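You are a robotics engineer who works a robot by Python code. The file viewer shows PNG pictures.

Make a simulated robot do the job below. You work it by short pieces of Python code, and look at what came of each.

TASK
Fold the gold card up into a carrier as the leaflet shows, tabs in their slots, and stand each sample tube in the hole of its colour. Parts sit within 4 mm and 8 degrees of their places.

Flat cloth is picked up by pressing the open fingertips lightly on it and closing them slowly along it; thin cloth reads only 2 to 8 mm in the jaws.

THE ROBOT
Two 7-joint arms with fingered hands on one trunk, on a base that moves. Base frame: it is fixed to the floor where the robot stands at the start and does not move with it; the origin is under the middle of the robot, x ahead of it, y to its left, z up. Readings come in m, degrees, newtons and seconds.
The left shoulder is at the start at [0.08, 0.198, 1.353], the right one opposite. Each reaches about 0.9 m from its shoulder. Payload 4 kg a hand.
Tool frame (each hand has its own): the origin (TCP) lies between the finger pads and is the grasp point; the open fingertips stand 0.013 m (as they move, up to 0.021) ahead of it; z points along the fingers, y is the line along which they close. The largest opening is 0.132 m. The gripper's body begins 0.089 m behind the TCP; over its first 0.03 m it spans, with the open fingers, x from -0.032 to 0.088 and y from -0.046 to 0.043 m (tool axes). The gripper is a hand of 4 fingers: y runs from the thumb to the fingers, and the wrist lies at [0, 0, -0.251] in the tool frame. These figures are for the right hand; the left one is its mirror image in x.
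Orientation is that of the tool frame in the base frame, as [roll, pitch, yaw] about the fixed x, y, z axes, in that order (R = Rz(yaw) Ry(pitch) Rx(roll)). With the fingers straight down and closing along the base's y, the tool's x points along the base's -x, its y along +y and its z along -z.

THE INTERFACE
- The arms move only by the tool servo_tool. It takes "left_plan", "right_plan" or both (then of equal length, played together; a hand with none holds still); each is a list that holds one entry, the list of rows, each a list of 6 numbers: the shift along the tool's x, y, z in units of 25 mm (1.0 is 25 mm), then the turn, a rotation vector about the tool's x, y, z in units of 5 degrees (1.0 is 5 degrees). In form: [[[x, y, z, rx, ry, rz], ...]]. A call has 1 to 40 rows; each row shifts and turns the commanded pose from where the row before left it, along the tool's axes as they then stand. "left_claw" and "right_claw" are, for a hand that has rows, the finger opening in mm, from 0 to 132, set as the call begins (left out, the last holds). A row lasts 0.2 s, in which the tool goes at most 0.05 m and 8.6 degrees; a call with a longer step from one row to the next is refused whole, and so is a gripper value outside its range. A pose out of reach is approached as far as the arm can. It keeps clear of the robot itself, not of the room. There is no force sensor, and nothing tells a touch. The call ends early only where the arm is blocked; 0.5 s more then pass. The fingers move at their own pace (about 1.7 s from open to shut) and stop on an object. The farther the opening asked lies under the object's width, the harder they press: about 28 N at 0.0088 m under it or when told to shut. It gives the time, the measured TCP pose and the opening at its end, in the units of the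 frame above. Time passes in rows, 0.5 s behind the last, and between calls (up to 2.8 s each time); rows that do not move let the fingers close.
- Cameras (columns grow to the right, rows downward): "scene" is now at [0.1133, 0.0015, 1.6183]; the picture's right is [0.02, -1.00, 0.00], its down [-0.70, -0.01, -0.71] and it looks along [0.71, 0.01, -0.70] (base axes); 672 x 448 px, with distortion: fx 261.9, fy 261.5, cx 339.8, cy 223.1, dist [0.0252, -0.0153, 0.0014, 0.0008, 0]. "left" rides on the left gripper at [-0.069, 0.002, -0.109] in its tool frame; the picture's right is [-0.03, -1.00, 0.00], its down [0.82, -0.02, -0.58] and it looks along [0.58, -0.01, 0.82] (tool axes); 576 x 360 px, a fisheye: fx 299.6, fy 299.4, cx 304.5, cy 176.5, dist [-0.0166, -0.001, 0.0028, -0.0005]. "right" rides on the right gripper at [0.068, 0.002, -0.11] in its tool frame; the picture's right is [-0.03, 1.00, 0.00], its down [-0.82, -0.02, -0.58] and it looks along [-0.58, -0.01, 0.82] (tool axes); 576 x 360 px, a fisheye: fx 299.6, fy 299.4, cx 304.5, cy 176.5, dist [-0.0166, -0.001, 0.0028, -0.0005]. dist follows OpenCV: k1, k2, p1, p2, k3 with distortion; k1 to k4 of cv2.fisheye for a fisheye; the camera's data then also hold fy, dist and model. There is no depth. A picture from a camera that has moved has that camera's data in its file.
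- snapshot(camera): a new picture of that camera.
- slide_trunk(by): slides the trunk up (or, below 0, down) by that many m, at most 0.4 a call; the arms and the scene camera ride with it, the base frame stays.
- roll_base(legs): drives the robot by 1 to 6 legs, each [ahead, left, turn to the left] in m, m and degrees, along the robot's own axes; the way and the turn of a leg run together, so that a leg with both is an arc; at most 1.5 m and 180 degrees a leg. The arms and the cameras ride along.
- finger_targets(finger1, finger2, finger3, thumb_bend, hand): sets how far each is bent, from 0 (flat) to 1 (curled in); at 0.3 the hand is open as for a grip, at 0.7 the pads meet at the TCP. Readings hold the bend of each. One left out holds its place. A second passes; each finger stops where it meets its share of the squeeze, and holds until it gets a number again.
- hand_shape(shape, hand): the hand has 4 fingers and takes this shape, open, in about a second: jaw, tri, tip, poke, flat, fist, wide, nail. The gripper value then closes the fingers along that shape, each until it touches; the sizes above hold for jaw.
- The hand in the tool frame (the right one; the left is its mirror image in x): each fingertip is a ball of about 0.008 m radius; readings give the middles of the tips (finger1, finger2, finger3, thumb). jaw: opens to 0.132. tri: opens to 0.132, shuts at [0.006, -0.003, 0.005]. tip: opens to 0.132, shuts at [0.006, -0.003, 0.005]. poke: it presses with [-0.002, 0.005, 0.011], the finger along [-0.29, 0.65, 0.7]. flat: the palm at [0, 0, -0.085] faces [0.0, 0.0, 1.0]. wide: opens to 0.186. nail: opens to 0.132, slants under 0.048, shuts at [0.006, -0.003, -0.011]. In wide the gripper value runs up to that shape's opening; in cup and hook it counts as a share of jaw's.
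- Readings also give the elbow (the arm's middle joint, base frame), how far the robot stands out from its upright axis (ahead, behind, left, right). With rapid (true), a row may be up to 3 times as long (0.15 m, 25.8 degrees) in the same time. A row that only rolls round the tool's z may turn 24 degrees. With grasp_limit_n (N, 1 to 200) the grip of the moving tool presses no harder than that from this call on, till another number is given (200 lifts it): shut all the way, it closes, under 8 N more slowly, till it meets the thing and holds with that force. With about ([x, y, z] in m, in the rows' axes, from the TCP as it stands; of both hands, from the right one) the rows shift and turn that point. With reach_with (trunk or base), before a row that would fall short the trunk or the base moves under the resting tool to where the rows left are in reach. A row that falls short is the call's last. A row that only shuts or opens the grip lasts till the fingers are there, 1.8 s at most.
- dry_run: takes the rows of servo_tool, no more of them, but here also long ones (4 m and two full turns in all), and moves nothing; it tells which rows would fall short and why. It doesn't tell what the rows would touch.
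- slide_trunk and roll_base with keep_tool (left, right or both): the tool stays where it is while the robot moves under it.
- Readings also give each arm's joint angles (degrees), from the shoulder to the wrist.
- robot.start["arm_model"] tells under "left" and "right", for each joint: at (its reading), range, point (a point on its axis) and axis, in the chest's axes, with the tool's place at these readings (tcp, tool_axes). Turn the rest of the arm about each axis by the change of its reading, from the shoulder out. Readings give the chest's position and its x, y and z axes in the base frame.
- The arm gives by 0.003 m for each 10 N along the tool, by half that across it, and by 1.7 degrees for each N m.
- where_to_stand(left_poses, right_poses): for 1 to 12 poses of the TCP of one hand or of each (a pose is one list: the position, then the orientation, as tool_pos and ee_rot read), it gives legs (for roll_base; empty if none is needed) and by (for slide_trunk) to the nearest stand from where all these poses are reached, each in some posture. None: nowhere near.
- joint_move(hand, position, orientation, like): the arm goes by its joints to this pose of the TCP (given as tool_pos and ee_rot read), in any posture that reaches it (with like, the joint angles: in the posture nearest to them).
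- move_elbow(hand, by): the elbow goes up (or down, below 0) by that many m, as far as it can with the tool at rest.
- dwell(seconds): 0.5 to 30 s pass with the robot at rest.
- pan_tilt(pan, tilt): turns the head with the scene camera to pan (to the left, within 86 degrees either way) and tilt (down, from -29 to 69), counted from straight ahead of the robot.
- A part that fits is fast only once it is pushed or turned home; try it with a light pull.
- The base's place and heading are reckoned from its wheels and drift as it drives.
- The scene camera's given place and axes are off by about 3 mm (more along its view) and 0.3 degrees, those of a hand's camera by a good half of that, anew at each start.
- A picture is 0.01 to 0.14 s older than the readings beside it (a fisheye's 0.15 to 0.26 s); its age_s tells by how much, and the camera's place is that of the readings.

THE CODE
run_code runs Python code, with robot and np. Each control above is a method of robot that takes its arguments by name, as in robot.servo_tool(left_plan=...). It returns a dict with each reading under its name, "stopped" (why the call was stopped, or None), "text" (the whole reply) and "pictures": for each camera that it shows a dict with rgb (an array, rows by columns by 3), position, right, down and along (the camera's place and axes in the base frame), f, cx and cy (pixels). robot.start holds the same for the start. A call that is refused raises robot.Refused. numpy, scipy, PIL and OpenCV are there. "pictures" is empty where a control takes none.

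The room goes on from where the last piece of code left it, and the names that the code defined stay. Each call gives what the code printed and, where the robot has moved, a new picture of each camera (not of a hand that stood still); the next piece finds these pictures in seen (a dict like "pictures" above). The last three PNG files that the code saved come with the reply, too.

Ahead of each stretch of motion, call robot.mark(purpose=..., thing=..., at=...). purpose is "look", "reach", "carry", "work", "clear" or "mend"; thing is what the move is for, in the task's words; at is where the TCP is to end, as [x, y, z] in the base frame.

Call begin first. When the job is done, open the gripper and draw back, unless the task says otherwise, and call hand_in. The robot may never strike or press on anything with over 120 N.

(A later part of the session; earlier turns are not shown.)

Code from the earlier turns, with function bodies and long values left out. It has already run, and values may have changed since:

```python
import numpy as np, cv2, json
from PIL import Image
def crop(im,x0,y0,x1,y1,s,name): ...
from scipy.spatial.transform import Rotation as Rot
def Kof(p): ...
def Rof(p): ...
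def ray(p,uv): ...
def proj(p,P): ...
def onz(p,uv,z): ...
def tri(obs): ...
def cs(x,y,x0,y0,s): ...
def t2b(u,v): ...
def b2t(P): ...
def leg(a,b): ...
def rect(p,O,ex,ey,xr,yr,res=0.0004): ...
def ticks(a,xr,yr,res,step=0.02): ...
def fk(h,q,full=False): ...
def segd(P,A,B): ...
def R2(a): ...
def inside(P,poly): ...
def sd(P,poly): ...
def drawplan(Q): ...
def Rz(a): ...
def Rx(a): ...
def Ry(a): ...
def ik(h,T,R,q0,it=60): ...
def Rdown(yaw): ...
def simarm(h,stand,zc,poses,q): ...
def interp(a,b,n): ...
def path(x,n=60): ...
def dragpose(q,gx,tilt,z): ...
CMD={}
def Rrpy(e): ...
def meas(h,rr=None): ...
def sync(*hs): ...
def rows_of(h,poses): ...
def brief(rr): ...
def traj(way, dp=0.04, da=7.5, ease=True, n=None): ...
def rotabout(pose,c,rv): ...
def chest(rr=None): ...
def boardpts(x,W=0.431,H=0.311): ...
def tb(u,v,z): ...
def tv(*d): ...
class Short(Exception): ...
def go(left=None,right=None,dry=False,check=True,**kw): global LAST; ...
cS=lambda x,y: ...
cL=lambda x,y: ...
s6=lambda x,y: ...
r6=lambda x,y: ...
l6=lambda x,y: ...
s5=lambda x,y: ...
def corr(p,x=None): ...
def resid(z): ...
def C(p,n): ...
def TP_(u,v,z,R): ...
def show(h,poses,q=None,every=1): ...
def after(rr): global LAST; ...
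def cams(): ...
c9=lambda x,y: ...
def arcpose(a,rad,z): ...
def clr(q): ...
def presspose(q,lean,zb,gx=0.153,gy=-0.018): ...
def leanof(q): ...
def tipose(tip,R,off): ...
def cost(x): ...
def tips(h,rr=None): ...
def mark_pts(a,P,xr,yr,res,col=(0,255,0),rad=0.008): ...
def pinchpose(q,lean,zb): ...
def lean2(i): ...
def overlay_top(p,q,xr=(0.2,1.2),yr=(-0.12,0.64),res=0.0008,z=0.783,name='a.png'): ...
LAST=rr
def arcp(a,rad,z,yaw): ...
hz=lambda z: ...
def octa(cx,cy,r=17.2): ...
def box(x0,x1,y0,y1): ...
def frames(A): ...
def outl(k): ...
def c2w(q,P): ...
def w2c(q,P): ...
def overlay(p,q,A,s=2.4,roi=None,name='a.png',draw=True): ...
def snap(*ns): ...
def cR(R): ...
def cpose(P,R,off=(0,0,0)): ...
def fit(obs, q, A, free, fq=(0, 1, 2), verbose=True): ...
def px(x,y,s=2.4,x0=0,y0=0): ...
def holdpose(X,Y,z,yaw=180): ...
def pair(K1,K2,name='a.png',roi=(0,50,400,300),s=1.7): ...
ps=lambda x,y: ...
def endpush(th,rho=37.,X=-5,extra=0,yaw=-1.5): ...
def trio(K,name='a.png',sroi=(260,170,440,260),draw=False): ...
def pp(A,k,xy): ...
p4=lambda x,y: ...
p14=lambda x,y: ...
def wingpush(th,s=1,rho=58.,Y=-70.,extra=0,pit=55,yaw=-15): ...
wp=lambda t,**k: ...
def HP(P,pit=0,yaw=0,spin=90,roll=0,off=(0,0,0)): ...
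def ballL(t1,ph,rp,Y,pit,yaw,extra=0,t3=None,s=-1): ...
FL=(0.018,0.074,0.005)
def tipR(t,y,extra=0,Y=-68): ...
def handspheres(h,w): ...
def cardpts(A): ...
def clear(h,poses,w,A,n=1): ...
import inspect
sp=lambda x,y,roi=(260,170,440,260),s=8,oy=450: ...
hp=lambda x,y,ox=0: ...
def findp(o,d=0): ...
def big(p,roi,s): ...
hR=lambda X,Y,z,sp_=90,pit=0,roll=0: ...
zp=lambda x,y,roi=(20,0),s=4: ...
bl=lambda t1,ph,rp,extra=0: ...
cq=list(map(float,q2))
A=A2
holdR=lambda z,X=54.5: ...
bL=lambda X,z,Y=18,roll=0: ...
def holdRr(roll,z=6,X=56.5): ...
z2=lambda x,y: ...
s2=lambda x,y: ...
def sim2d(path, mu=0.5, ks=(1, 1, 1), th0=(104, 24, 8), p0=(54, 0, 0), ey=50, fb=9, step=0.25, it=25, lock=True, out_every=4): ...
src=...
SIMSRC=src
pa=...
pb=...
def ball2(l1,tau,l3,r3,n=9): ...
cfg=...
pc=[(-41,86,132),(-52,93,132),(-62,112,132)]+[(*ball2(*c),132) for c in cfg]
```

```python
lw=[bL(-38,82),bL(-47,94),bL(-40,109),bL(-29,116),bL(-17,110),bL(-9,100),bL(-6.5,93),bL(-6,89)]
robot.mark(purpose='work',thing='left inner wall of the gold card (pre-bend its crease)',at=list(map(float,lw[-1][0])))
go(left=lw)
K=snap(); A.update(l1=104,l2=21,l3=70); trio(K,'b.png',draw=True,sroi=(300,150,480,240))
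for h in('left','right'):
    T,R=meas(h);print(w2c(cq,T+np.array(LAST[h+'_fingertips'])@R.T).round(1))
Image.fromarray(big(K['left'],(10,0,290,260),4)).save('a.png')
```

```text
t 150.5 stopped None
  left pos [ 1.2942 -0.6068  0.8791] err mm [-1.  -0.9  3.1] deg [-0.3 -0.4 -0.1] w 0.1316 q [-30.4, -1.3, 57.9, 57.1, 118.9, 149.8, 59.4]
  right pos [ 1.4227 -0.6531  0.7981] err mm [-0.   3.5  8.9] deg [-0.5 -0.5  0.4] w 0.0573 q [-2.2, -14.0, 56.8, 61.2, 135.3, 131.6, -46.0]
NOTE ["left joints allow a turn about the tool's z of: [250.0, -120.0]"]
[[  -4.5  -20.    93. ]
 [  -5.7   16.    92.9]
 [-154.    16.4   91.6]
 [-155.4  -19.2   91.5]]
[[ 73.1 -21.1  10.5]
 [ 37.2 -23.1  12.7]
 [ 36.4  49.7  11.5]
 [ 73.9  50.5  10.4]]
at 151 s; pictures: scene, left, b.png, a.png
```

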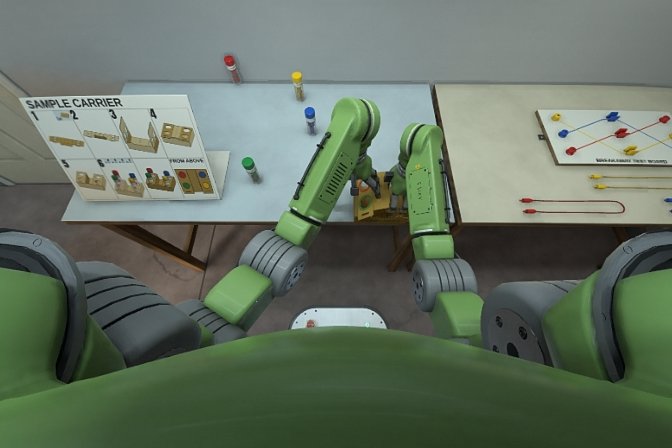

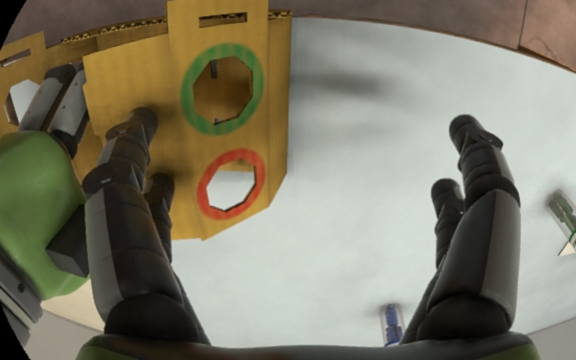

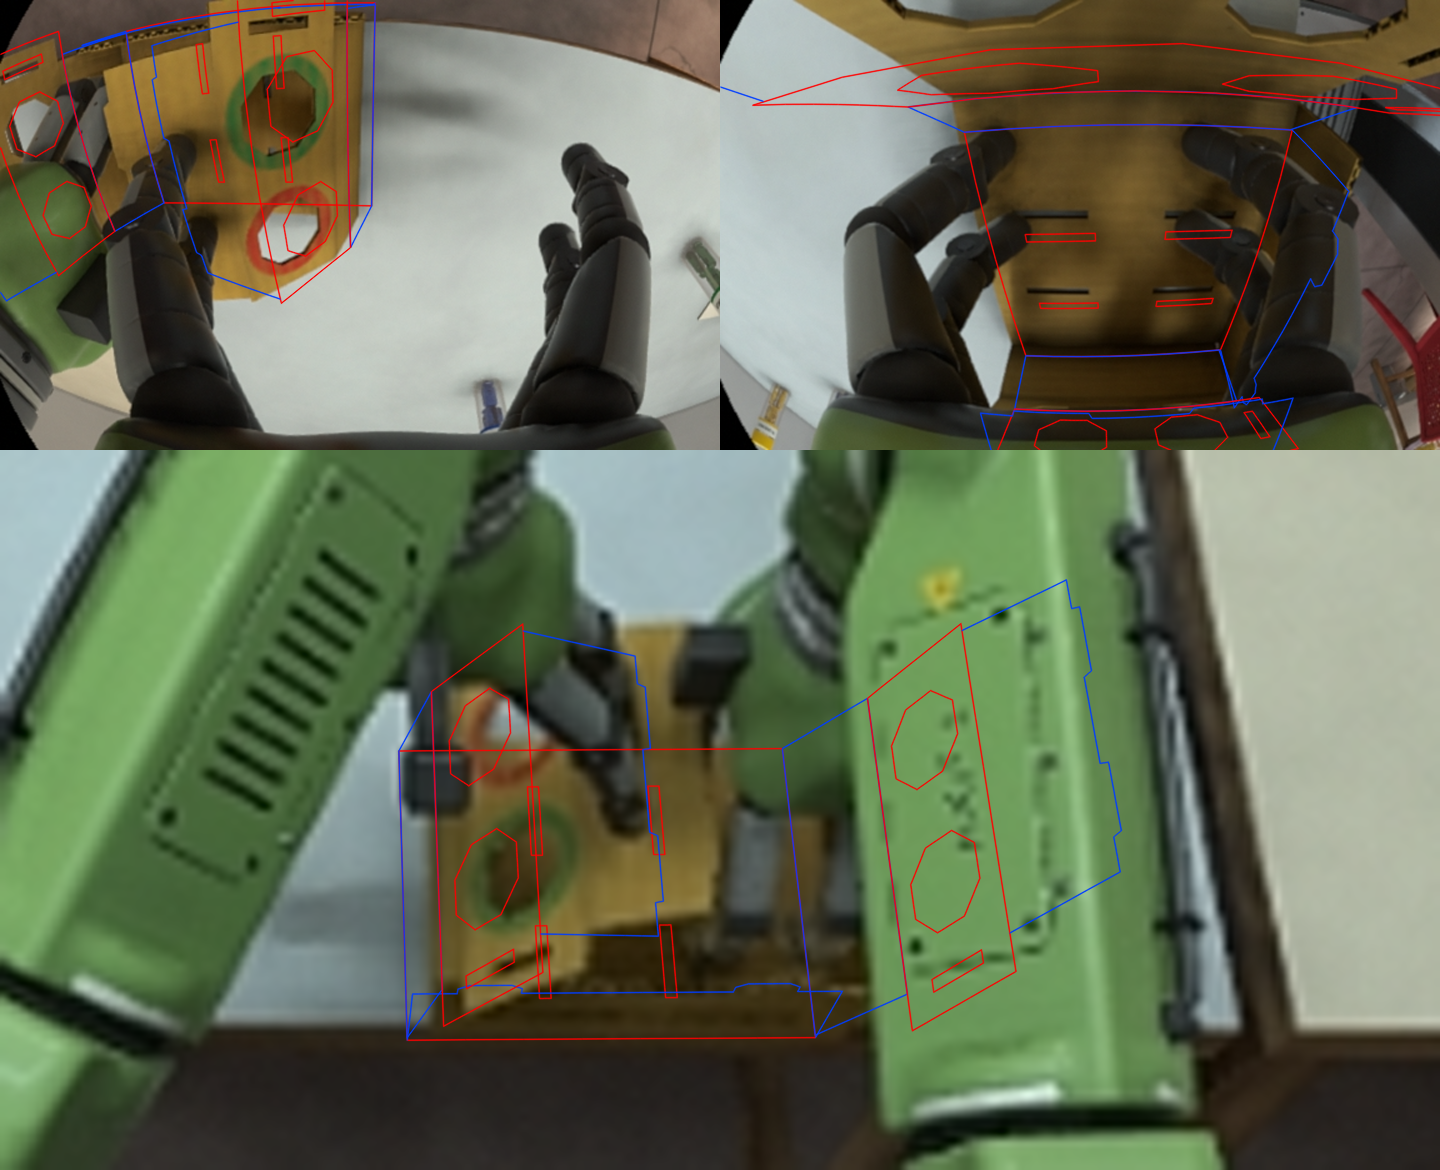

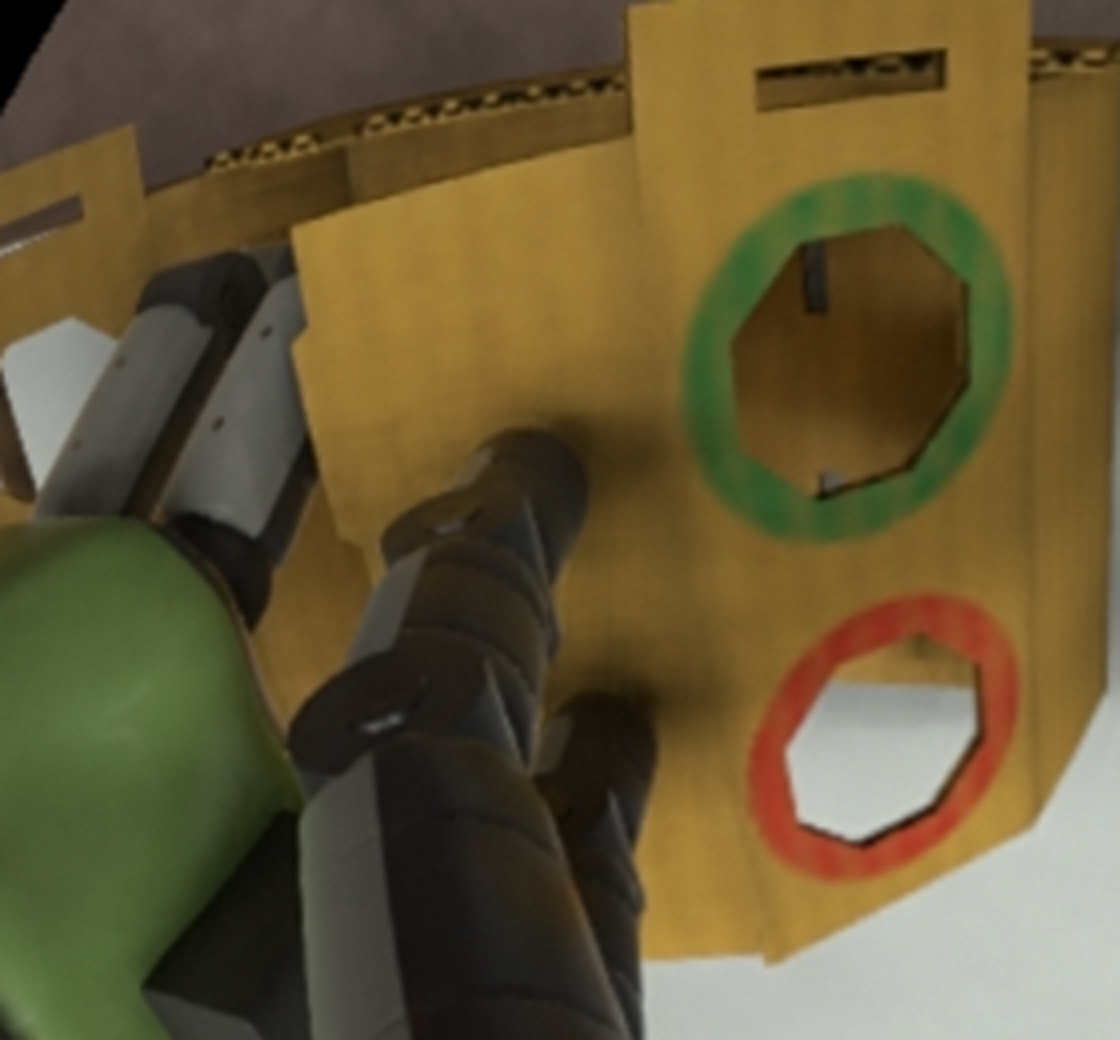

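```python
L_=K['left'];R_=K['right'];S_=K['scene'];s3=lambda x,y:sp(x,y,(300,150,480,240))
obsL=[(L_,'l1',(0,63.5,-1),hp(360,213)),(L_,'l1',(0,-62.5,-1),hp(365,20)),(L_,'l1',(44.3,63.5,-1),z2(1034,825)),(L_,'l1',(44.3,-62.5,-1),z2(1033,77)),(L_,'l3',(0,-62.5,-1),z2(633,137)),(L_,'l2',(53.7,-77,-1),z2(627,7)),(L_,'l3',(43.5,-58,-1),z2(292,228)),(L_,'l2',(53.7,63.5,-1),z2(770,967)),
(L_,'l2',(13.5,-67.5,-1),z2(946,48)),(L_,'l2',(13.5,-62.5,-1),z2(945,89)),(L_,'l2',(39.5,-67.5,-1),z2(755,70)),(L_,'l2',(39.5,-62.5,-1),z2(757,112)),(L_,'base',(-24,-15.5),z2(817,312)),(L_,'base',(-24,15.5),z2(830,473)),(L_,'l2',(26.7,-29.5,-1),z2(850,360)),(L_,'l2',(26.7,29.5,-1),z2(885,742)),(L_,'l3',(46.5,-44,-1),z2(293,347)),(L_,'l3',(46.5,-18,-1),z2(338,537))]
obsR=[(R_,'base',(24,15.5),hp(1088,214,720)),(R_,'base',(24,-15.5),hp(1165,214,720)),(R_,'base',(-24,31),hp(1058,291,720)),(R_,'base',(-24,-31),hp(1180,289,720)),(R_,'base',(-77,63.5),hp(1014,347,720)),(R_,'base',(-77,-63.5),hp(1217,345,720)),(R_,'base',(77,63.5),hp(953,97,720)),(R_,'base',(77,-63.5),hp(1299,101,720))]
qL,AL=fit(obsL,cq,dict(A,l1=103,l2=38,l3=30),['l1','l2','l3'],fq=(0,1,2))
qL2,AL2=fit(obsL,cq,dict(A,l1=103,l2=38,l3=30),['l1','l2','l3'],fq=(0,1,2,3))
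qR,_=fit(obsR,cq,A,[],fq=(0,1,2))
qR2,_=fit(obsR,cq,A,[],fq=(0,1,2,3))
overlay(L_,qL,AL,s=4,roi=(10,0,310,260),name='a.png')
Image.fromarray(big(K['right'],(100,40,540,360),3.2)).save('b.png')
Image.fromarray(big(K['scene'],(330,140,450,240),11)).save('c.png')
```

```text
[ 0.9852  0.0566 -1.2113  0.782 ] {'e': 89.0, 'r1': 55.3, 'r2': 10.6, 'r3': -12.2, 'l1': 104.0, 'l2': 31.5, 'l3': 31.7} res [[-2.7, 1.7], [-0.1, -1.3], [-1.1, -0.5], [-0.2, 1.3], [0.0, -0.8], [1.3, -0.6], [0.4, 1.1], [0.1, -1.0], [-0.4, 0.8], [-0.3, 0.1], [-0.5, 0.2], [-0.7, 0.2], [0.5, 0.9], [-0.1, -1.0], [2.2, -1.3], [0.6, -3.2], [0.2, 0.2], [0.6, 0.3]]
[ 0.9849  0.0564 -1.1937  0.7833] {'e': 89.0, 'r1': 55.3, 'r2': 10.6, 'r3': -12.2, 'l1': 104.0, 'l2': 31.5, 'l3': 33.0} res [[-2.3, 2.4], [0.4, -1.4], [-0.7, 0.5], [0.2, 1.1], [-0.6, -0.8], [0.7, -1.0], [0.2, 0.9], [0.2, 0.2], [-0.2, 0.6], [-0.1, -0.0], [-0.8, 0.0], [-1.0, 0.2], [0.5, 1.1], [-0.1, -0.5], [2.2, -0.8], [0.7, -2.1], [0.0, -0.1], [0.4, 0.2]]
[ 0.9896  0.0546 -0.5075  0.782 ] {'e': 89.0, 'r1': 55.3, 'r2': 10.6, 'r3': -12.2, 'l1': 104.0, 'l2': 21.0, 'l3': 70.0} res [[0.2, -0.4], [-2.6, -0.4], [0.9, -1.4], [0.6, -0.7], [-0.1, -2.8], [-0.3, -3.3], [1.1, 0.7], [-3.4, 2.4]]
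[ 0.9911  0.0545 -0.5274  0.7845] {'e': 89.0, 'r1': 55.3, 'r2': 10.6, 'r3': -12.2, 'l1': 104.0, 'l2': 21.0, 'l3': 70.0} res [[0.3, 0.2], [-1.3, 0.2], [0.7, -0.1], [1.8, 0.6], [-0.7, -1.2], [0.9, -1.7], [-0.9, -0.6], [-0.2, 1.5]]
at 151 s; pictures: a.png, b.png, c.png
```

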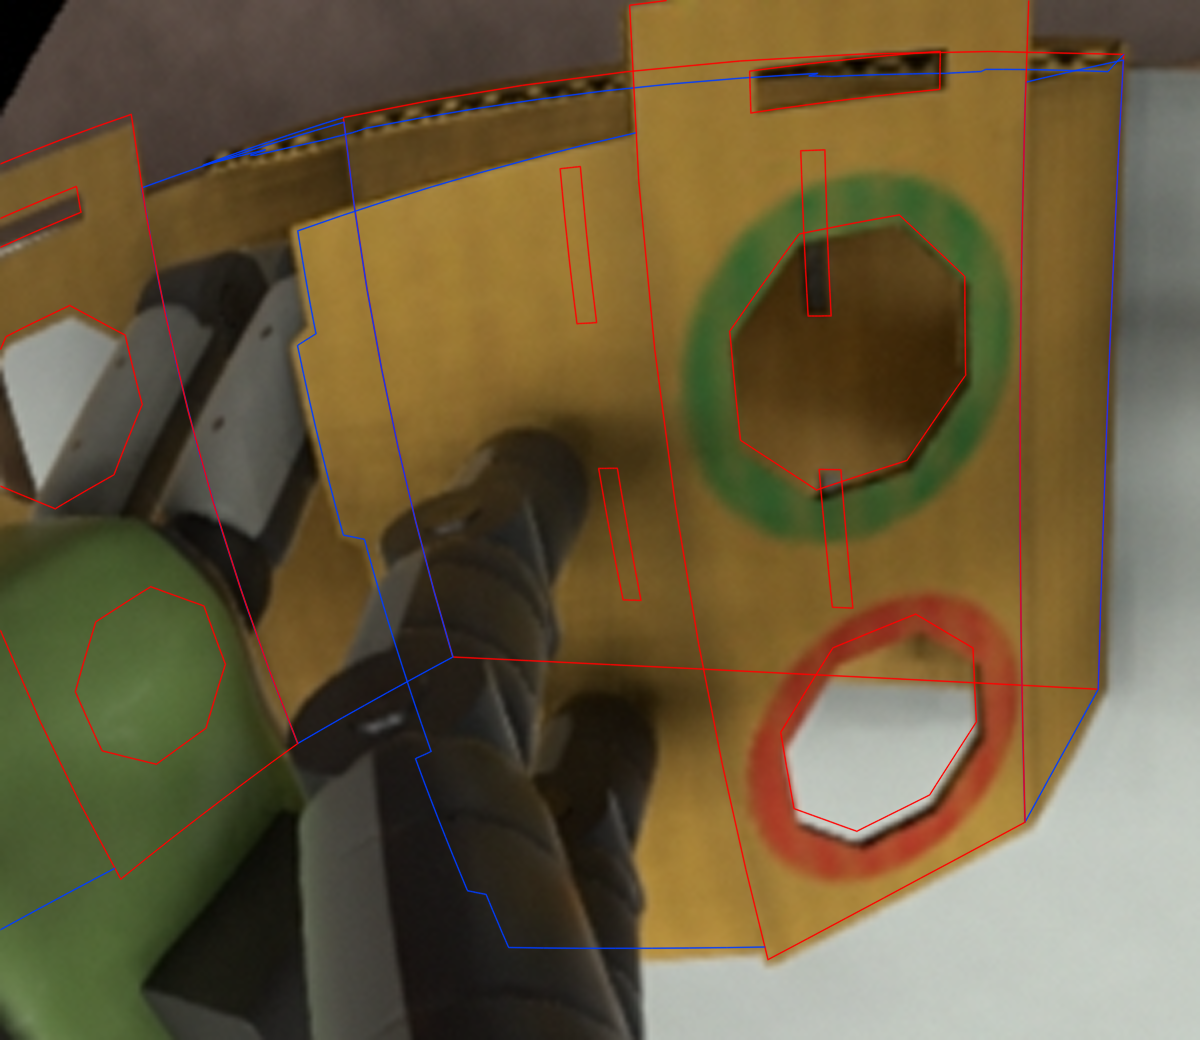

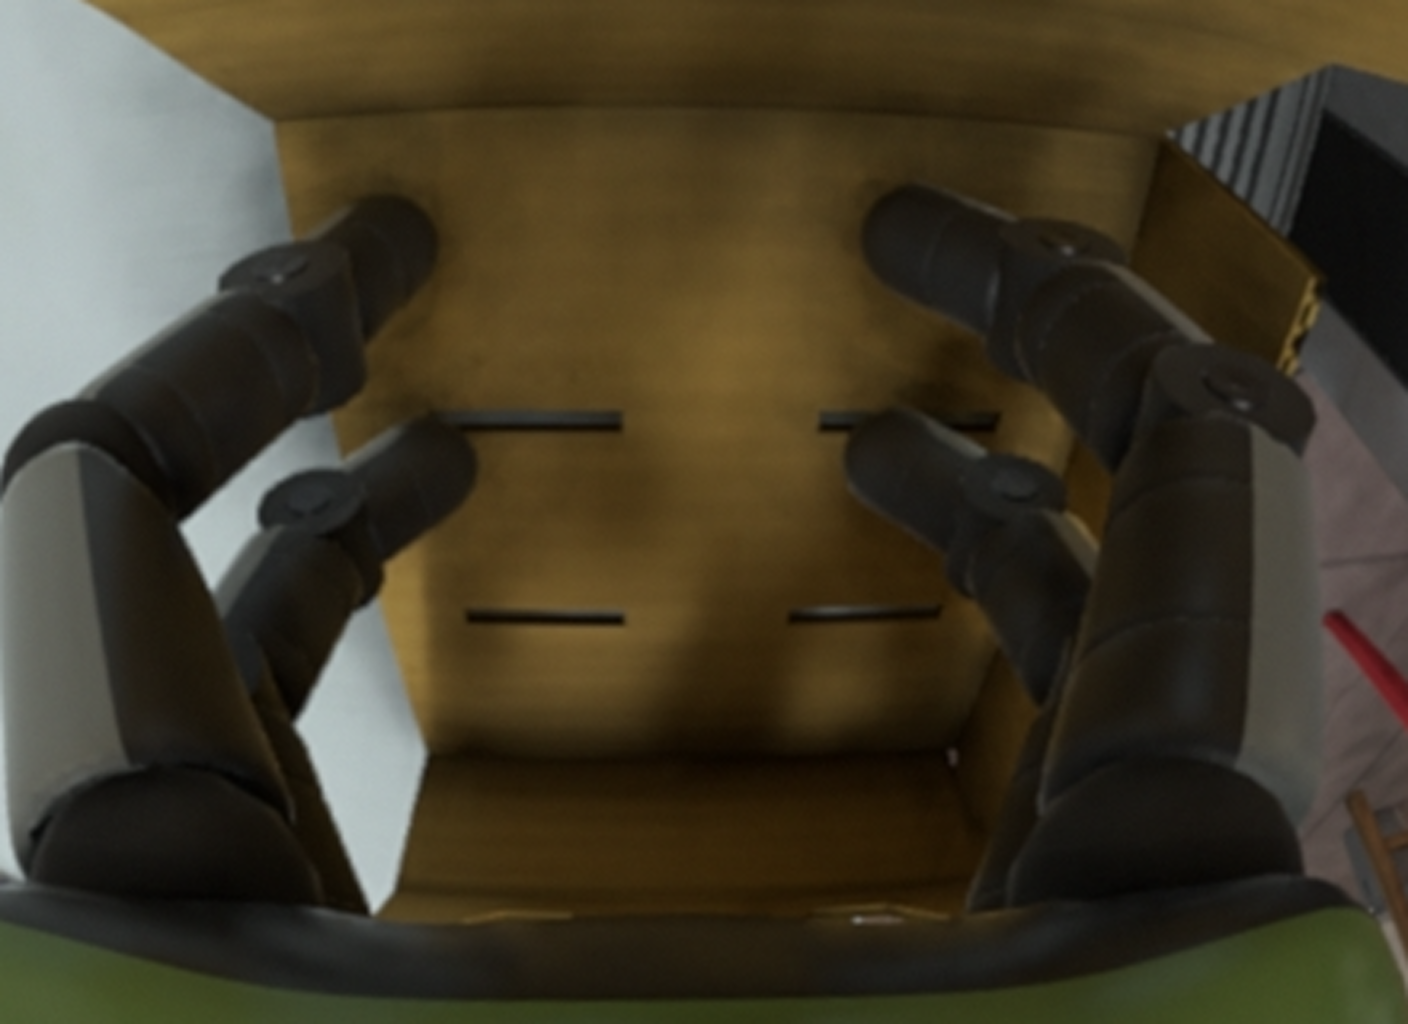

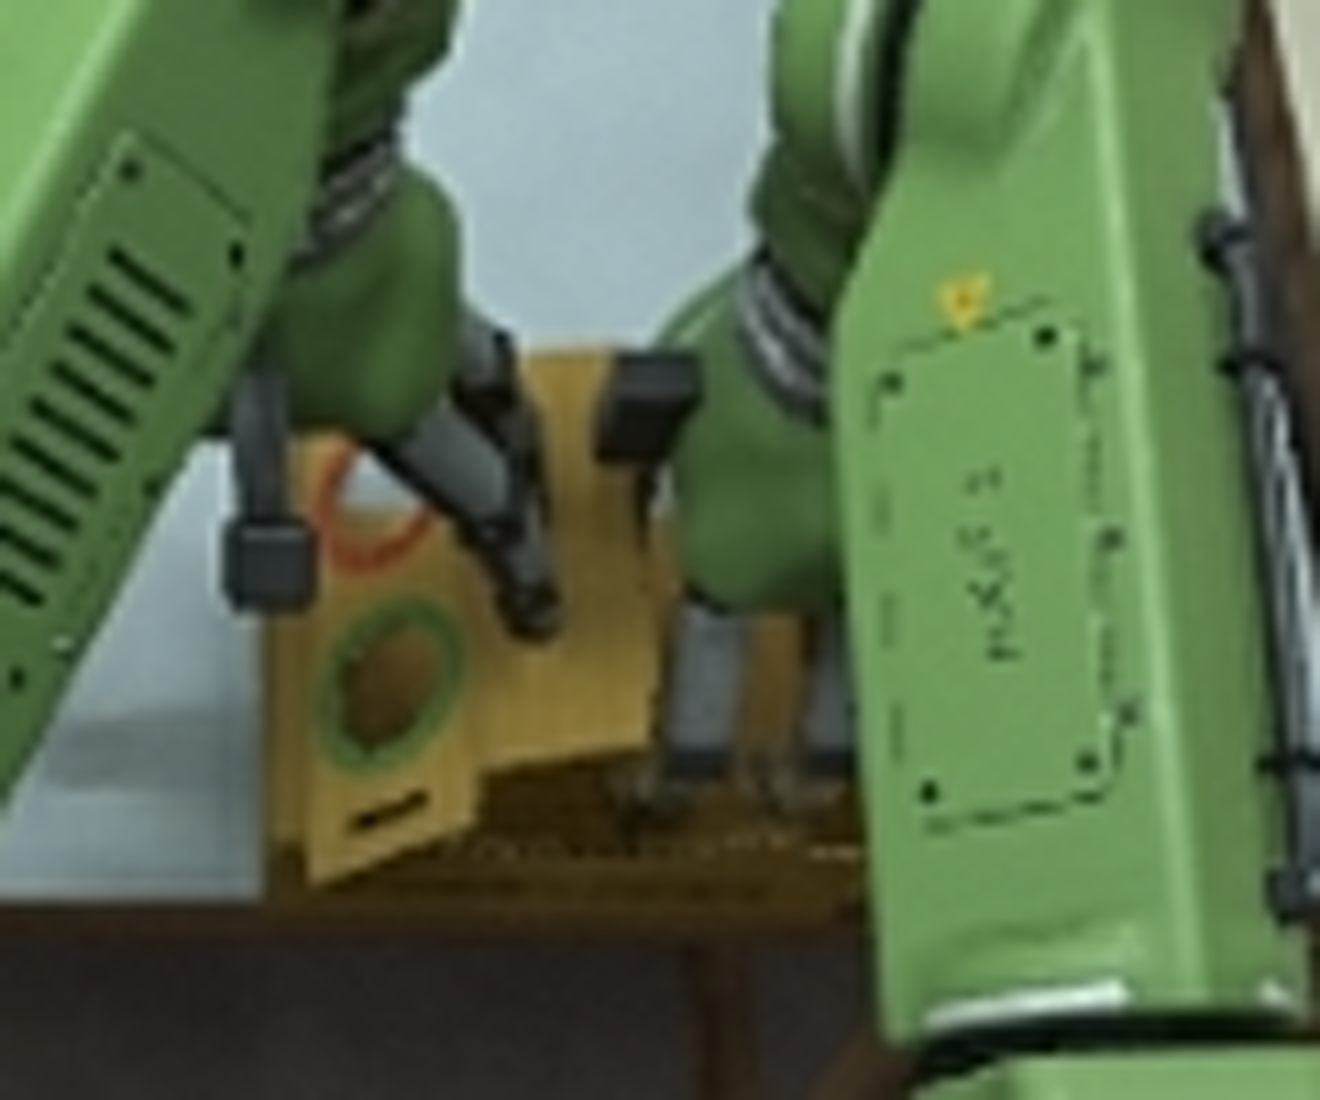

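```python
cq=[0.9853,0.0555,-1.0,0.782]; A=dict(AL)
for h in('left','right'):
    T,R=meas(h);print(w2c(cq,T+np.array(LAST[h+'_fingertips'])@R.T).round(1))
clear('right',[meas('right')],57,A,3)
exec(SIMSRC.replace('(tau-53)','(tau-44.5)').replace("{k:round(v,1) for","{k:round(float(v),1) for"))
pd_=[(-13,92,132),(-6,90,132),(-2.5,84,132),(-2.5,76,132),(-4,72,132),(-5,82,132),(-12,96,132),(-17,104,132),(-14,94,132),(-11,84,132),(-8,74,132),(-6,64,132),(-4,54,132),(-3,46,132),(-3,38,132),(-3,32,132)]
for mu in(0.15,0.3,0.6,1.0): print(mu);sim2d(pd_,mu,step=0.4,th0=(104,31.5,32))
```

```text
[[ -11.9  -24.4   93. ]
 [ -14.3   11.5   92.9]
 [-162.6    7.1   91.6]
 [-162.8  -28.5   91.5]]
[[ 65.6 -23.   10.5]
 [ 29.9 -26.1  12.7]
 [ 26.7  46.7  11.5]
 [ 64.1  48.6  10.4]]
0:cam/r3 -1,th.0/base 1,f1.0/base 1
0.15
B(-6,90,132,0) l1 104 tau 44 l3 42(tilt 2) on 2 r22 tip(19,82) {'b': 2.3, 'w': 0.7, 'tab': 2.4}
B(-2,84,132,0) l1 104 tau 44 l3 56(tilt -12) on 2 r24 tip(18,71) {'b': 2.5, 'w': 0.6, 'tab': 2.3}
B(-3,76,132,0) l1 104 tau 44 l3 74(tilt -30) on 2 r24 tip(13,57) {'b': 2.5, 'w': 0.4, 'tab': 1.6}
B(-4,72,132,0) l1 104 tau 44 l3 83(tilt -39) on 2 r24 tip(8,51) {'b': 2.1, 'tab': 0.8}
B(-5,82,132,0) l1 97 tau 45 l3 63(tilt -18) on 2 r27 tip(11,68) {'b': 0.8}
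B(-12,96,132,0) l1 92 tau 53 l3 53(tilt -0) on 2 r31 tip(3,87) {'b': 0.4}
B(-17,104,132,0) l1 89 tau 59 l3 52(tilt 7) on 2 r35 tip(-4,96) {'b': 0.6}
B(-14,94,132,0) l1 90 tau 51 l3 53(tilt -2) on 2 r29 tip(4,84) {'b': 0.9}
B(-11,84,132,0) l1 91 tau 42 l3 54(tilt -12) on 2 r24 tip(9,71) {'b': 1.1}
B(-8,74,132,0) l1 91 tau 33 l3 55(tilt -22) on 2 r22 tip(12,56) {'b': 1.2}
B(-6,64,132,0) l1 90 tau 25 l3 55(tilt -31) on 2 r20 tip(12,43) {'b': 1.1}
B(-4,54,132,0) l1 90 tau 16 l3 55(tilt -39) on 2 r20 tip(11,30) {'b': 1.0}
B(-3,46,132,0) l1 90 tau 11 l3 55(tilt -45) on 2 r21 tip(9,22) {'b': 1.0}
B(-3,38,132,0) l1 90 tau 5 l3 55(tilt -50) on 2 r22 tip(6,13) {'b': 1.0}
B(-3,32,132,0) l1 89 tau 2 l3 55(tilt -54) on 2 r24 tip(3,9) {'b': 1.0}
0.3
B(-6,90,132,0) l1 104 tau 44 l3 42(tilt 2) on 2 r22 tip(19,82) {'b': 2.3, 'w': 0.7, 'tab': 2.6}
B(-2,84,132,0) l1 104 tau 44 l3 56(tilt -12) on 2 r24 tip(18,71) {'b': 2.5, 'w': 0.7, 'tab': 2.7}
B(-3,76,132,0) l1 104 tau 44 l3 74(tilt -30) on 2 r24 tip(13,57) {'b': 2.5, 'w': 0.6, 'tab': 2.0}
B(-4,72,132,0) l1 104 tau 44 l3 83(tilt -39) on 2 r24 tip(8,51) {'b': 2.3, 'w': 0.5, 'tab': 0.9}
B(-5,82,132,0) l1 98 tau 45 l3 63(tilt -18) on 2 r27 tip(11,68) {'b': 0.8}
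B(-12,96,132,0) l1 93 tau 53 l3 52(tilt 1) on 2 r30 tip(4,87) {'b': 0.3}
B(-17,104,132,0) l1 90 tau 59 l3 50(tilt 8) on 2 r33 tip(-3,97) {'b': 0.6}
B(-14,94,132,0) l1 90 tau 51 l3 53(tilt -2) on 2 r29 tip(4,84) {'b': 1.0}
B(-11,84,132,0) l1 90 tau 43 l3 57(tilt -13) on 2 r26 tip(7,70) {'b': 1.2}
B(-8,74,132,0) l1 89 tau 35 l3 58(tilt -23) on 2 r24 tip(9,57) {'b': 1.2}
B(-6,64,132,0) l1 89 tau 27 l3 59(tilt -32) on 2 r23 tip(10,44) {'b': 1.1}
B(-4,54,132,0) l1 89 tau 18 l3 58(tilt -40) on 2 r22 tip(9,31) {'b': 1.0}
B(-3,46,132,0) l1 90 tau 12 l3 58(tilt -46) on 2 r22 tip(8,22) {'b': 0.9}
B(-3,38,132,0) l1 90 tau 6 l3 58(tilt -52) on 2 r23 tip(5,14) {'b': 0.9}
B(-3,32,132,0) l1 89 tau 2 l3 57(tilt -55) on 2 r24 tip(3,8) {'b': 0.9}
0.6
B(-6,90,132,0) l1 104 tau 44 l3 42(tilt 2) on 2 r22 tip(19,82) {'b': 2.3, 'w': 0.7, 'tab': 3.1}
B(-2,84,132,0) l1 104 tau 44 l3 55(tilt -12) on 2 r24 tip(18,71) {'b': 2.5, 'w': 0.8, 'tab': 3.3}
B(-3,76,132,0) l1 104 tau 44 l3 74(tilt -30) on 2 r24 tip(13,57) {'b': 2.5, 'w': 0.8, 'tab': 2.7}
B(-4,72,132,0) l1 104 tau 44 l3 83(tilt -39) on 2 r24 tip(8,51) {'b': 2.4, 'w': 0.7, 'tab': 1.6}
B(-5,82,132,0) l1 98 tau 45 l3 63(tilt -18) on 2 r26 tip(11,68) {'b': 0.8}
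B(-12,96,132,0) l1 94 tau 52 l3 51(tilt 1) on 2 r29 tip(5,88) {'b': 0.3}
B(-17,104,132,0) l1 92 tau 58 l3 49(tilt 9) on 2 r32 tip(-1,97) {'b': 0.6}
B(-14,94,132,0) l1 90 tau 52 l3 56(tilt -3) on 2 r30 tip(2,84) {'b': 1.1}
B(-11,84,132,0) l1 89 tau 45 l3 59(tilt -14) on 2 r28 tip(5,71) {'b': 1.2}
B(-8,74,132,0) l1 88 tau 37 l3 61(tilt -24) on 2 r26 tip(7,58) {'b': 1.2}
B(-6,64,132,0) l1 87 tau 29 l3 61(tilt -33) on 2 r25 tip(7,45) {'b': 1.1}
B(-4,54,132,0) l1 88 tau 20 l3 61(tilt -41) on 2 r24 tip(7,33) {'b': 0.9}
B(-3,46,132,0) l1 89 tau 14 l3 60(tilt -47) on 2 r24 tip(6,23) {'b': 0.9}
B(-3,38,132,0) l1 89 tau 7 l3 59(tilt -52) on 2 r23 tip(4,14) {'b': 0.8}
B(-3,32,132,0) l1 90 tau 2 l3 59(tilt -56) on 2 r23 tip(2,8) {'b': 0.8}
1.0
B(-6,90,132,0) l1 104 tau 44 l3 41(tilt 3) on 2 r22 tip(19,82) {'b': 2.2, 'w': 0.7, 'tab': 3.6}
B(-2,84,132,0) l1 104 tau 44 l3 55(tilt -11) on 2 r24 tip(18,71) {'b': 2.5, 'w': 0.8, 'tab': 4.1}
B(-3,76,132,0) l1 104 tau 44 l3 74(tilt -30) on 2 r24 tip(13,57) {'b': 2.5, 'w': 0.8, 'tab': 3.7}
B(-4,72,132,0) l1 104 tau 44 l3 83(tilt -39) on 2 r23 tip(9,51) {'b': 2.4, 'w': 0.8, 'tab': 2.6}
B(-5,82,132,0) l1 98 tau 45 l3 63(tilt -18) on 2 r26 tip(11,68) {'b': 0.8}
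B(-12,96,132,0) l1 94 tau 52 l3 51(tilt 1) on 2 r29 tip(5,88) {'b': 0.3}
B(-17,104,132,0) l1 93 tau 58 l3 48(tilt 10) on 2 r31 tip(-0,98) {'b': 0.6}
B(-14,94,132,0) l1 90 tau 52 l3 55(tilt -3) on 2 r29 tip(3,84) {'b': 1.1}
B(-11,84,132,0) l1 89 tau 45 l3 59(tilt -14) on 2 r27 tip(5,71) {'b': 1.3}
B(-8,74,132,0) l1 88 tau 37 l3 60(tilt -24) on 2 r26 tip(7,57) {'b': 1.2}
B(-6,64,132,0) l1 88 tau 28 l3 61(tilt -32) on 2 r25 tip(8,45) {'b': 1.1}
B(-4,54,132,0) l1 88 tau 20 l3 60(tilt -41) on 2 r24 tip(8,32) {'b': 0.9}
B(-3,46,132,0) l1 89 tau 13 l3 60(tilt -46) on 2 r23 tip(7,23) {'b': 0.9}
B(-3,38,132,0) l1 90 tau 6 l3 59(tilt -52) on 2 r22 tip(5,13) {'b': 0.8}
B(-3,32,132,0) l1 91 tau 1 l3 58(tilt -56) on 2 r22 tip(3,7) {'b': 0.7}
at 151 s; pictures: none, as the robot has not moved
```

```python
def rollabout(pose,off,deg):
    T,R=pose;P=T+R@np.array(off);Q=Rot.from_rotvec(cR(np.eye(3))@np.array([0,1.,0])*deg,degrees=True).as_matrix()
    return (P+Q@(T-P),Q@R)
rw=[rollabout(CMD['right'],(0.018,0,-0.004),a) for a in(2,4,5,5)]
print(w2c(cq,rw[-1][0]-0.25*rw[-1][1][:,2]))
bL=lambda X,z,Y=18,roll=0,yaw=0: HP([X,Y,z],0,yaw,270,roll,off=FL)
lw=[bL(-7,87,13,0,1.8),bL(-2.5,81,13,0,1.6),bL(-2,74,13,0,1.4),bL(-4,68.5,13,0,1.2)]
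go(left=lw,right=rw)
K=snap(); A.update(l1=104,l2=31.5,l3=83); trio(K,'b.png',draw=True,sroi=(300,150,480,240))
for h in('left','right'):
    T,R=meas(h);print(w2c(cq,T+np.array(LAST[h+'_fingertips'])@R.T).round(1))
Image.fromarray(big(K['left'],(40,0,340,260),4)).save('a.png')
```

```text
[ 87.3788   8.197  255.7652]
t 152.9 stopped None
  left pos [ 1.3028 -0.6122  0.8556] err mm [-1.8 -1.7  0.1] deg [-0.4 -0.3  0.2] w 0.1316 q [-31.5, 0.9, 51.4, 59.2, 122.7, 145.1, 63.9]
  right pos [ 1.4236 -0.6532  0.7994] err mm [1.  3.3 8.6] deg [-0.8 -0.5  0.3] w 0.0568 q [1.0, -13.5, 56.3, 61.3, 140.0, 132.1, -48.2]
NOTE ["left joints allow a turn about the tool's z of: [250.0, -120.0]", "right joints allow a turn about the tool's z of: [230.0, -130.0]"]
[[  -4.6  -25.6   69.7]
 [  -4.1   10.2   69.3]
 [-152.3    6.8   68.2]
 [-152.8  -28.8   68.1]]
[[ 66.3 -23.7  10.6]
 [ 30.5 -25.7  15.7]
 [ 27.2  47.   14.3]
 [ 64.   47.7   9.8]]
at 153 s; pictures: scene, right, left, b.png, a.png
```

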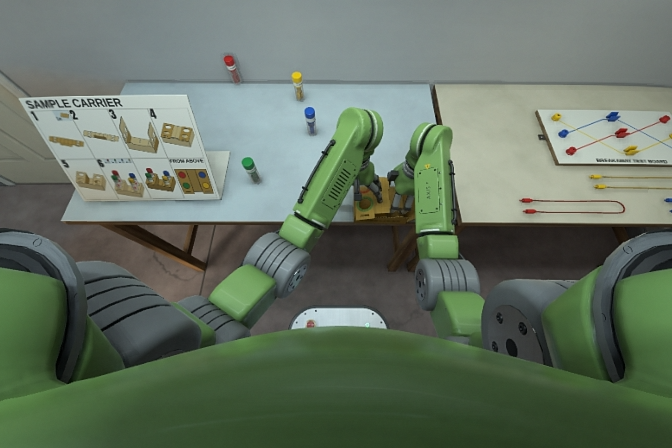

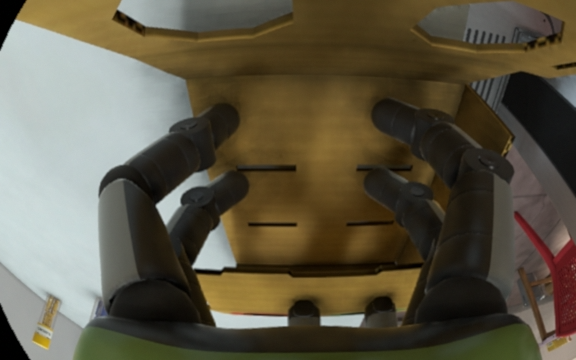

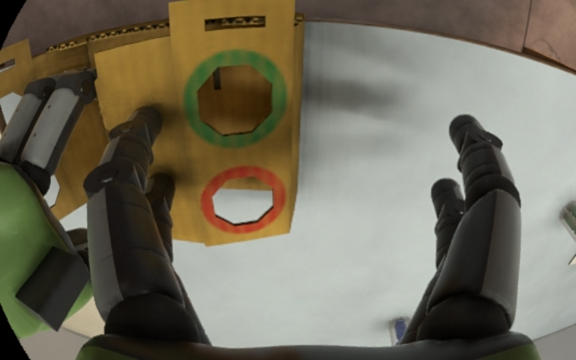

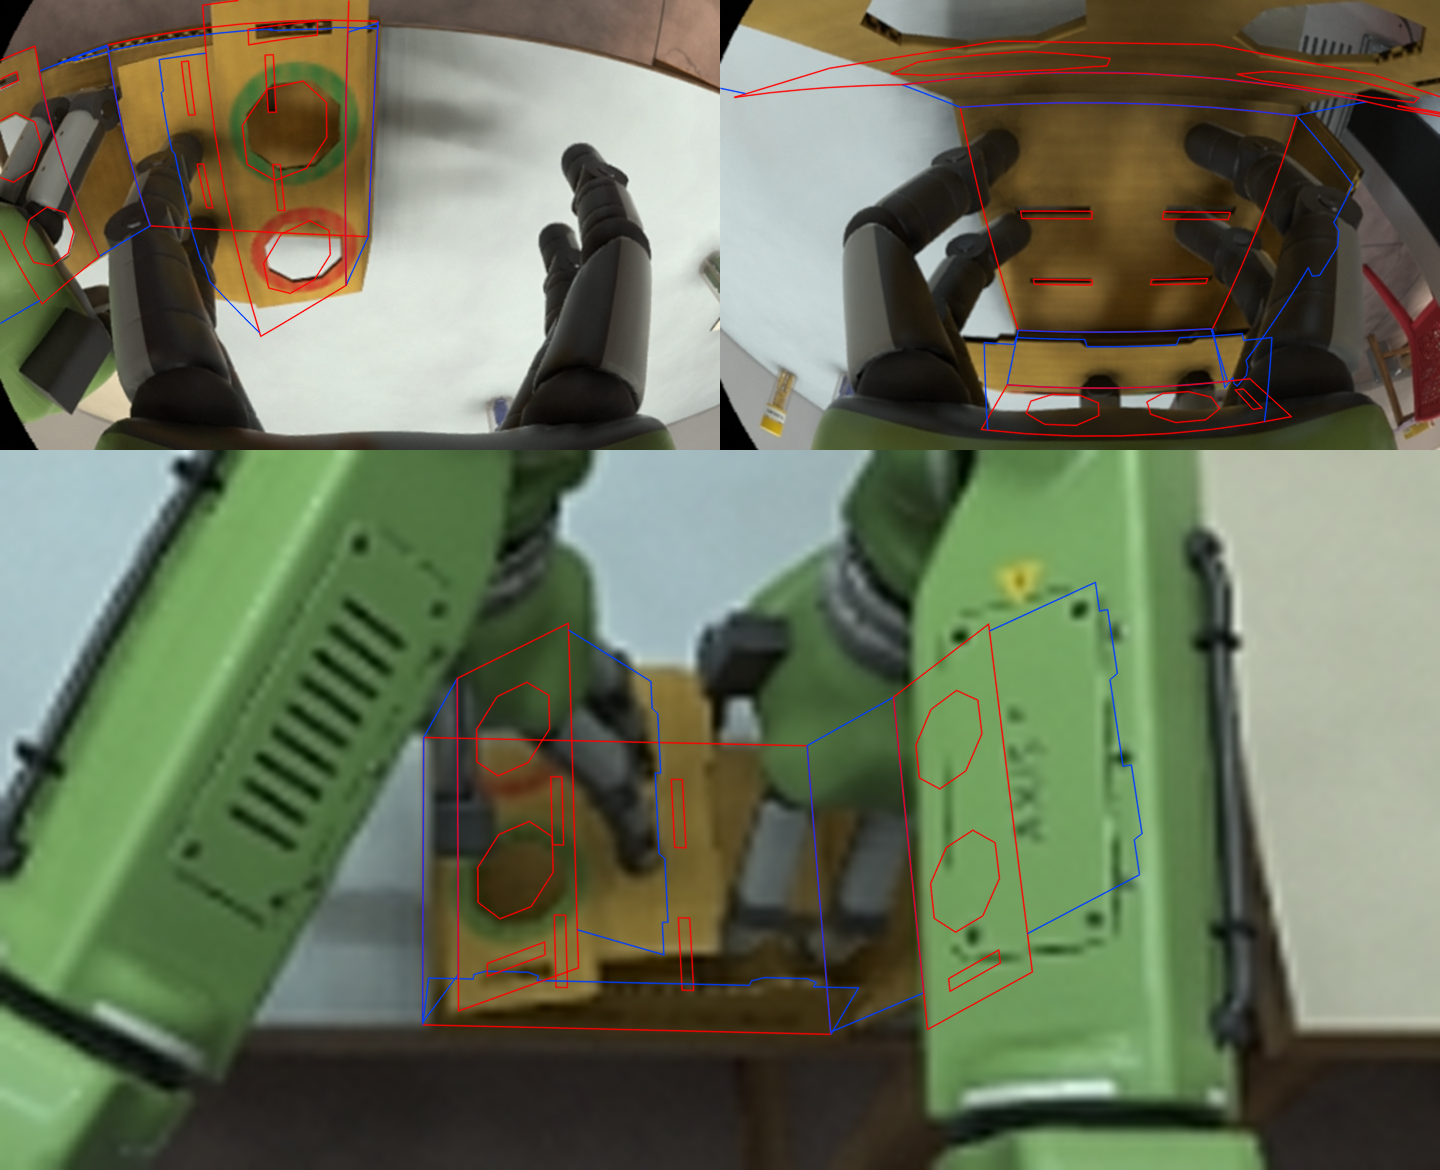

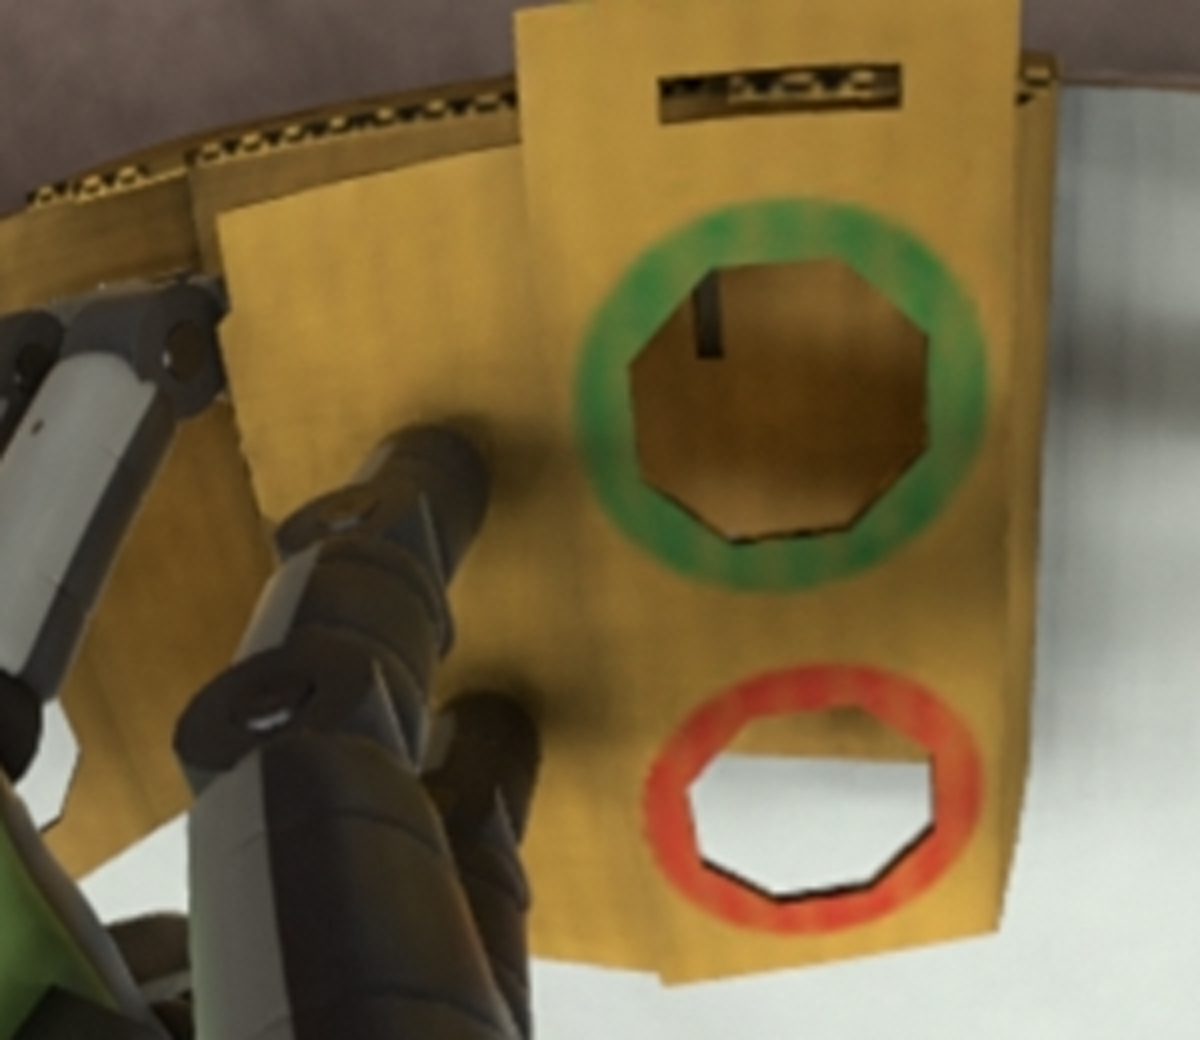

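```python
L_=K['left'];R_=K['right'];z4=lambda x,y:zp(x,y,(40,0))
obsL=[(L_,'l1',(0,63.5,-1),z4(1030,765)),(L_,'l1',(0,-62.5,-1),z4(1057,80)),(L_,'l1',(44.3,63.5,-1),z4(1000,932)),(L_,'l1',(44.3,-62.5,-1),z4(1018,104)),(L_,'l3',(0,-62.5,-1),z4(522,143)),(L_,'l2',(53.7,-77,-1),z4(514,14)),(L_,'l3',(43.5,-58,-1),z4(217,215)),(L_,'l2',(53.7,63.5,-1),z4(665,987)),
(L_,'l2',(13.5,-67.5,-1),z4(901,62)),(L_,'l2',(13.5,-62.5,-1),z4(901,106)),(L_,'l2',(39.5,-67.5,-1),z4(658,78)),(L_,'l2',(39.5,-62.5,-1),z4(661,124)),(L_,'base',(-24,-15.5),z4(711,357)),(L_,'l2',(26.7,-29.5,-1),z4(782,400)),(L_,'l2',(26.7,29.5,-1),z4(812,803)),(L_,'l3',(46.5,-44,-1),z4(219,325))]
qL,AL=fit(obsL,cq,dict(A,l1=95,l2=65,l3=30),['l1','l2','l3'],fq=(0,1,2))
qL2,AL2=fit(obsL,cq,dict(A,l1=95,l2=65,l3=30),['l1','l2','l3'],fq=(0,1,2,3))
overlay(L_,qL2,AL2,s=4,roi=(40,0,340,260),name='a.png')
overlay(R_,[qL[0]+.003,qL[1]-.001,qL[2],0.783],AL,s=3.2,roi=(100,40,540,360),name='b.png')
clear('right',[meas('right')],57,AL,3)
```

```text
[ 0.9851  0.0552 -1.2118  0.782 ] {'e': 89.0, 'r1': 55.3, 'r2': 10.6, 'r3': -12.2, 'l1': 95.4, 'l2': 64.0, 'l3': 23.1} res [[-1.8, -2.0], [0.5, -1.4], [-2.0, -3.1], [1.1, 0.4], [-0.2, -0.3], [1.0, -1.6], [0.5, 1.2], [0.1, 0.5], [-0.4, 0.7], [-0.6, 0.6], [-0.3, 0.4], [-0.7, 0.2], [0.3, 0.2], [0.8, -0.9], [0.2, -2.3], [0.4, 1.1]]
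[ 0.9846  0.0551 -1.0991  0.7846] {'e': 89.0, 'r1': 55.3, 'r2': 10.6, 'r3': -12.2, 'l1': 94.9, 'l2': 67.6, 'l3': 20.2} res [[-1.1, -0.2], [1.1, -1.5], [-0.7, -0.4], [2.6, 0.5], [-0.7, -0.7], [0.3, -1.9], [0.4, 0.9], [-0.0, 0.3], [0.0, 0.4], [-0.2, 0.6], [-0.9, 0.0], [-1.3, -0.0], [-0.1, 1.2], [0.7, -0.3], [0.4, -1.1], [0.3, 0.8]]
0:cam/r3 -12,th.0/base 1,f1.0/base 1
at 153 s; pictures: a.png, b.png
```

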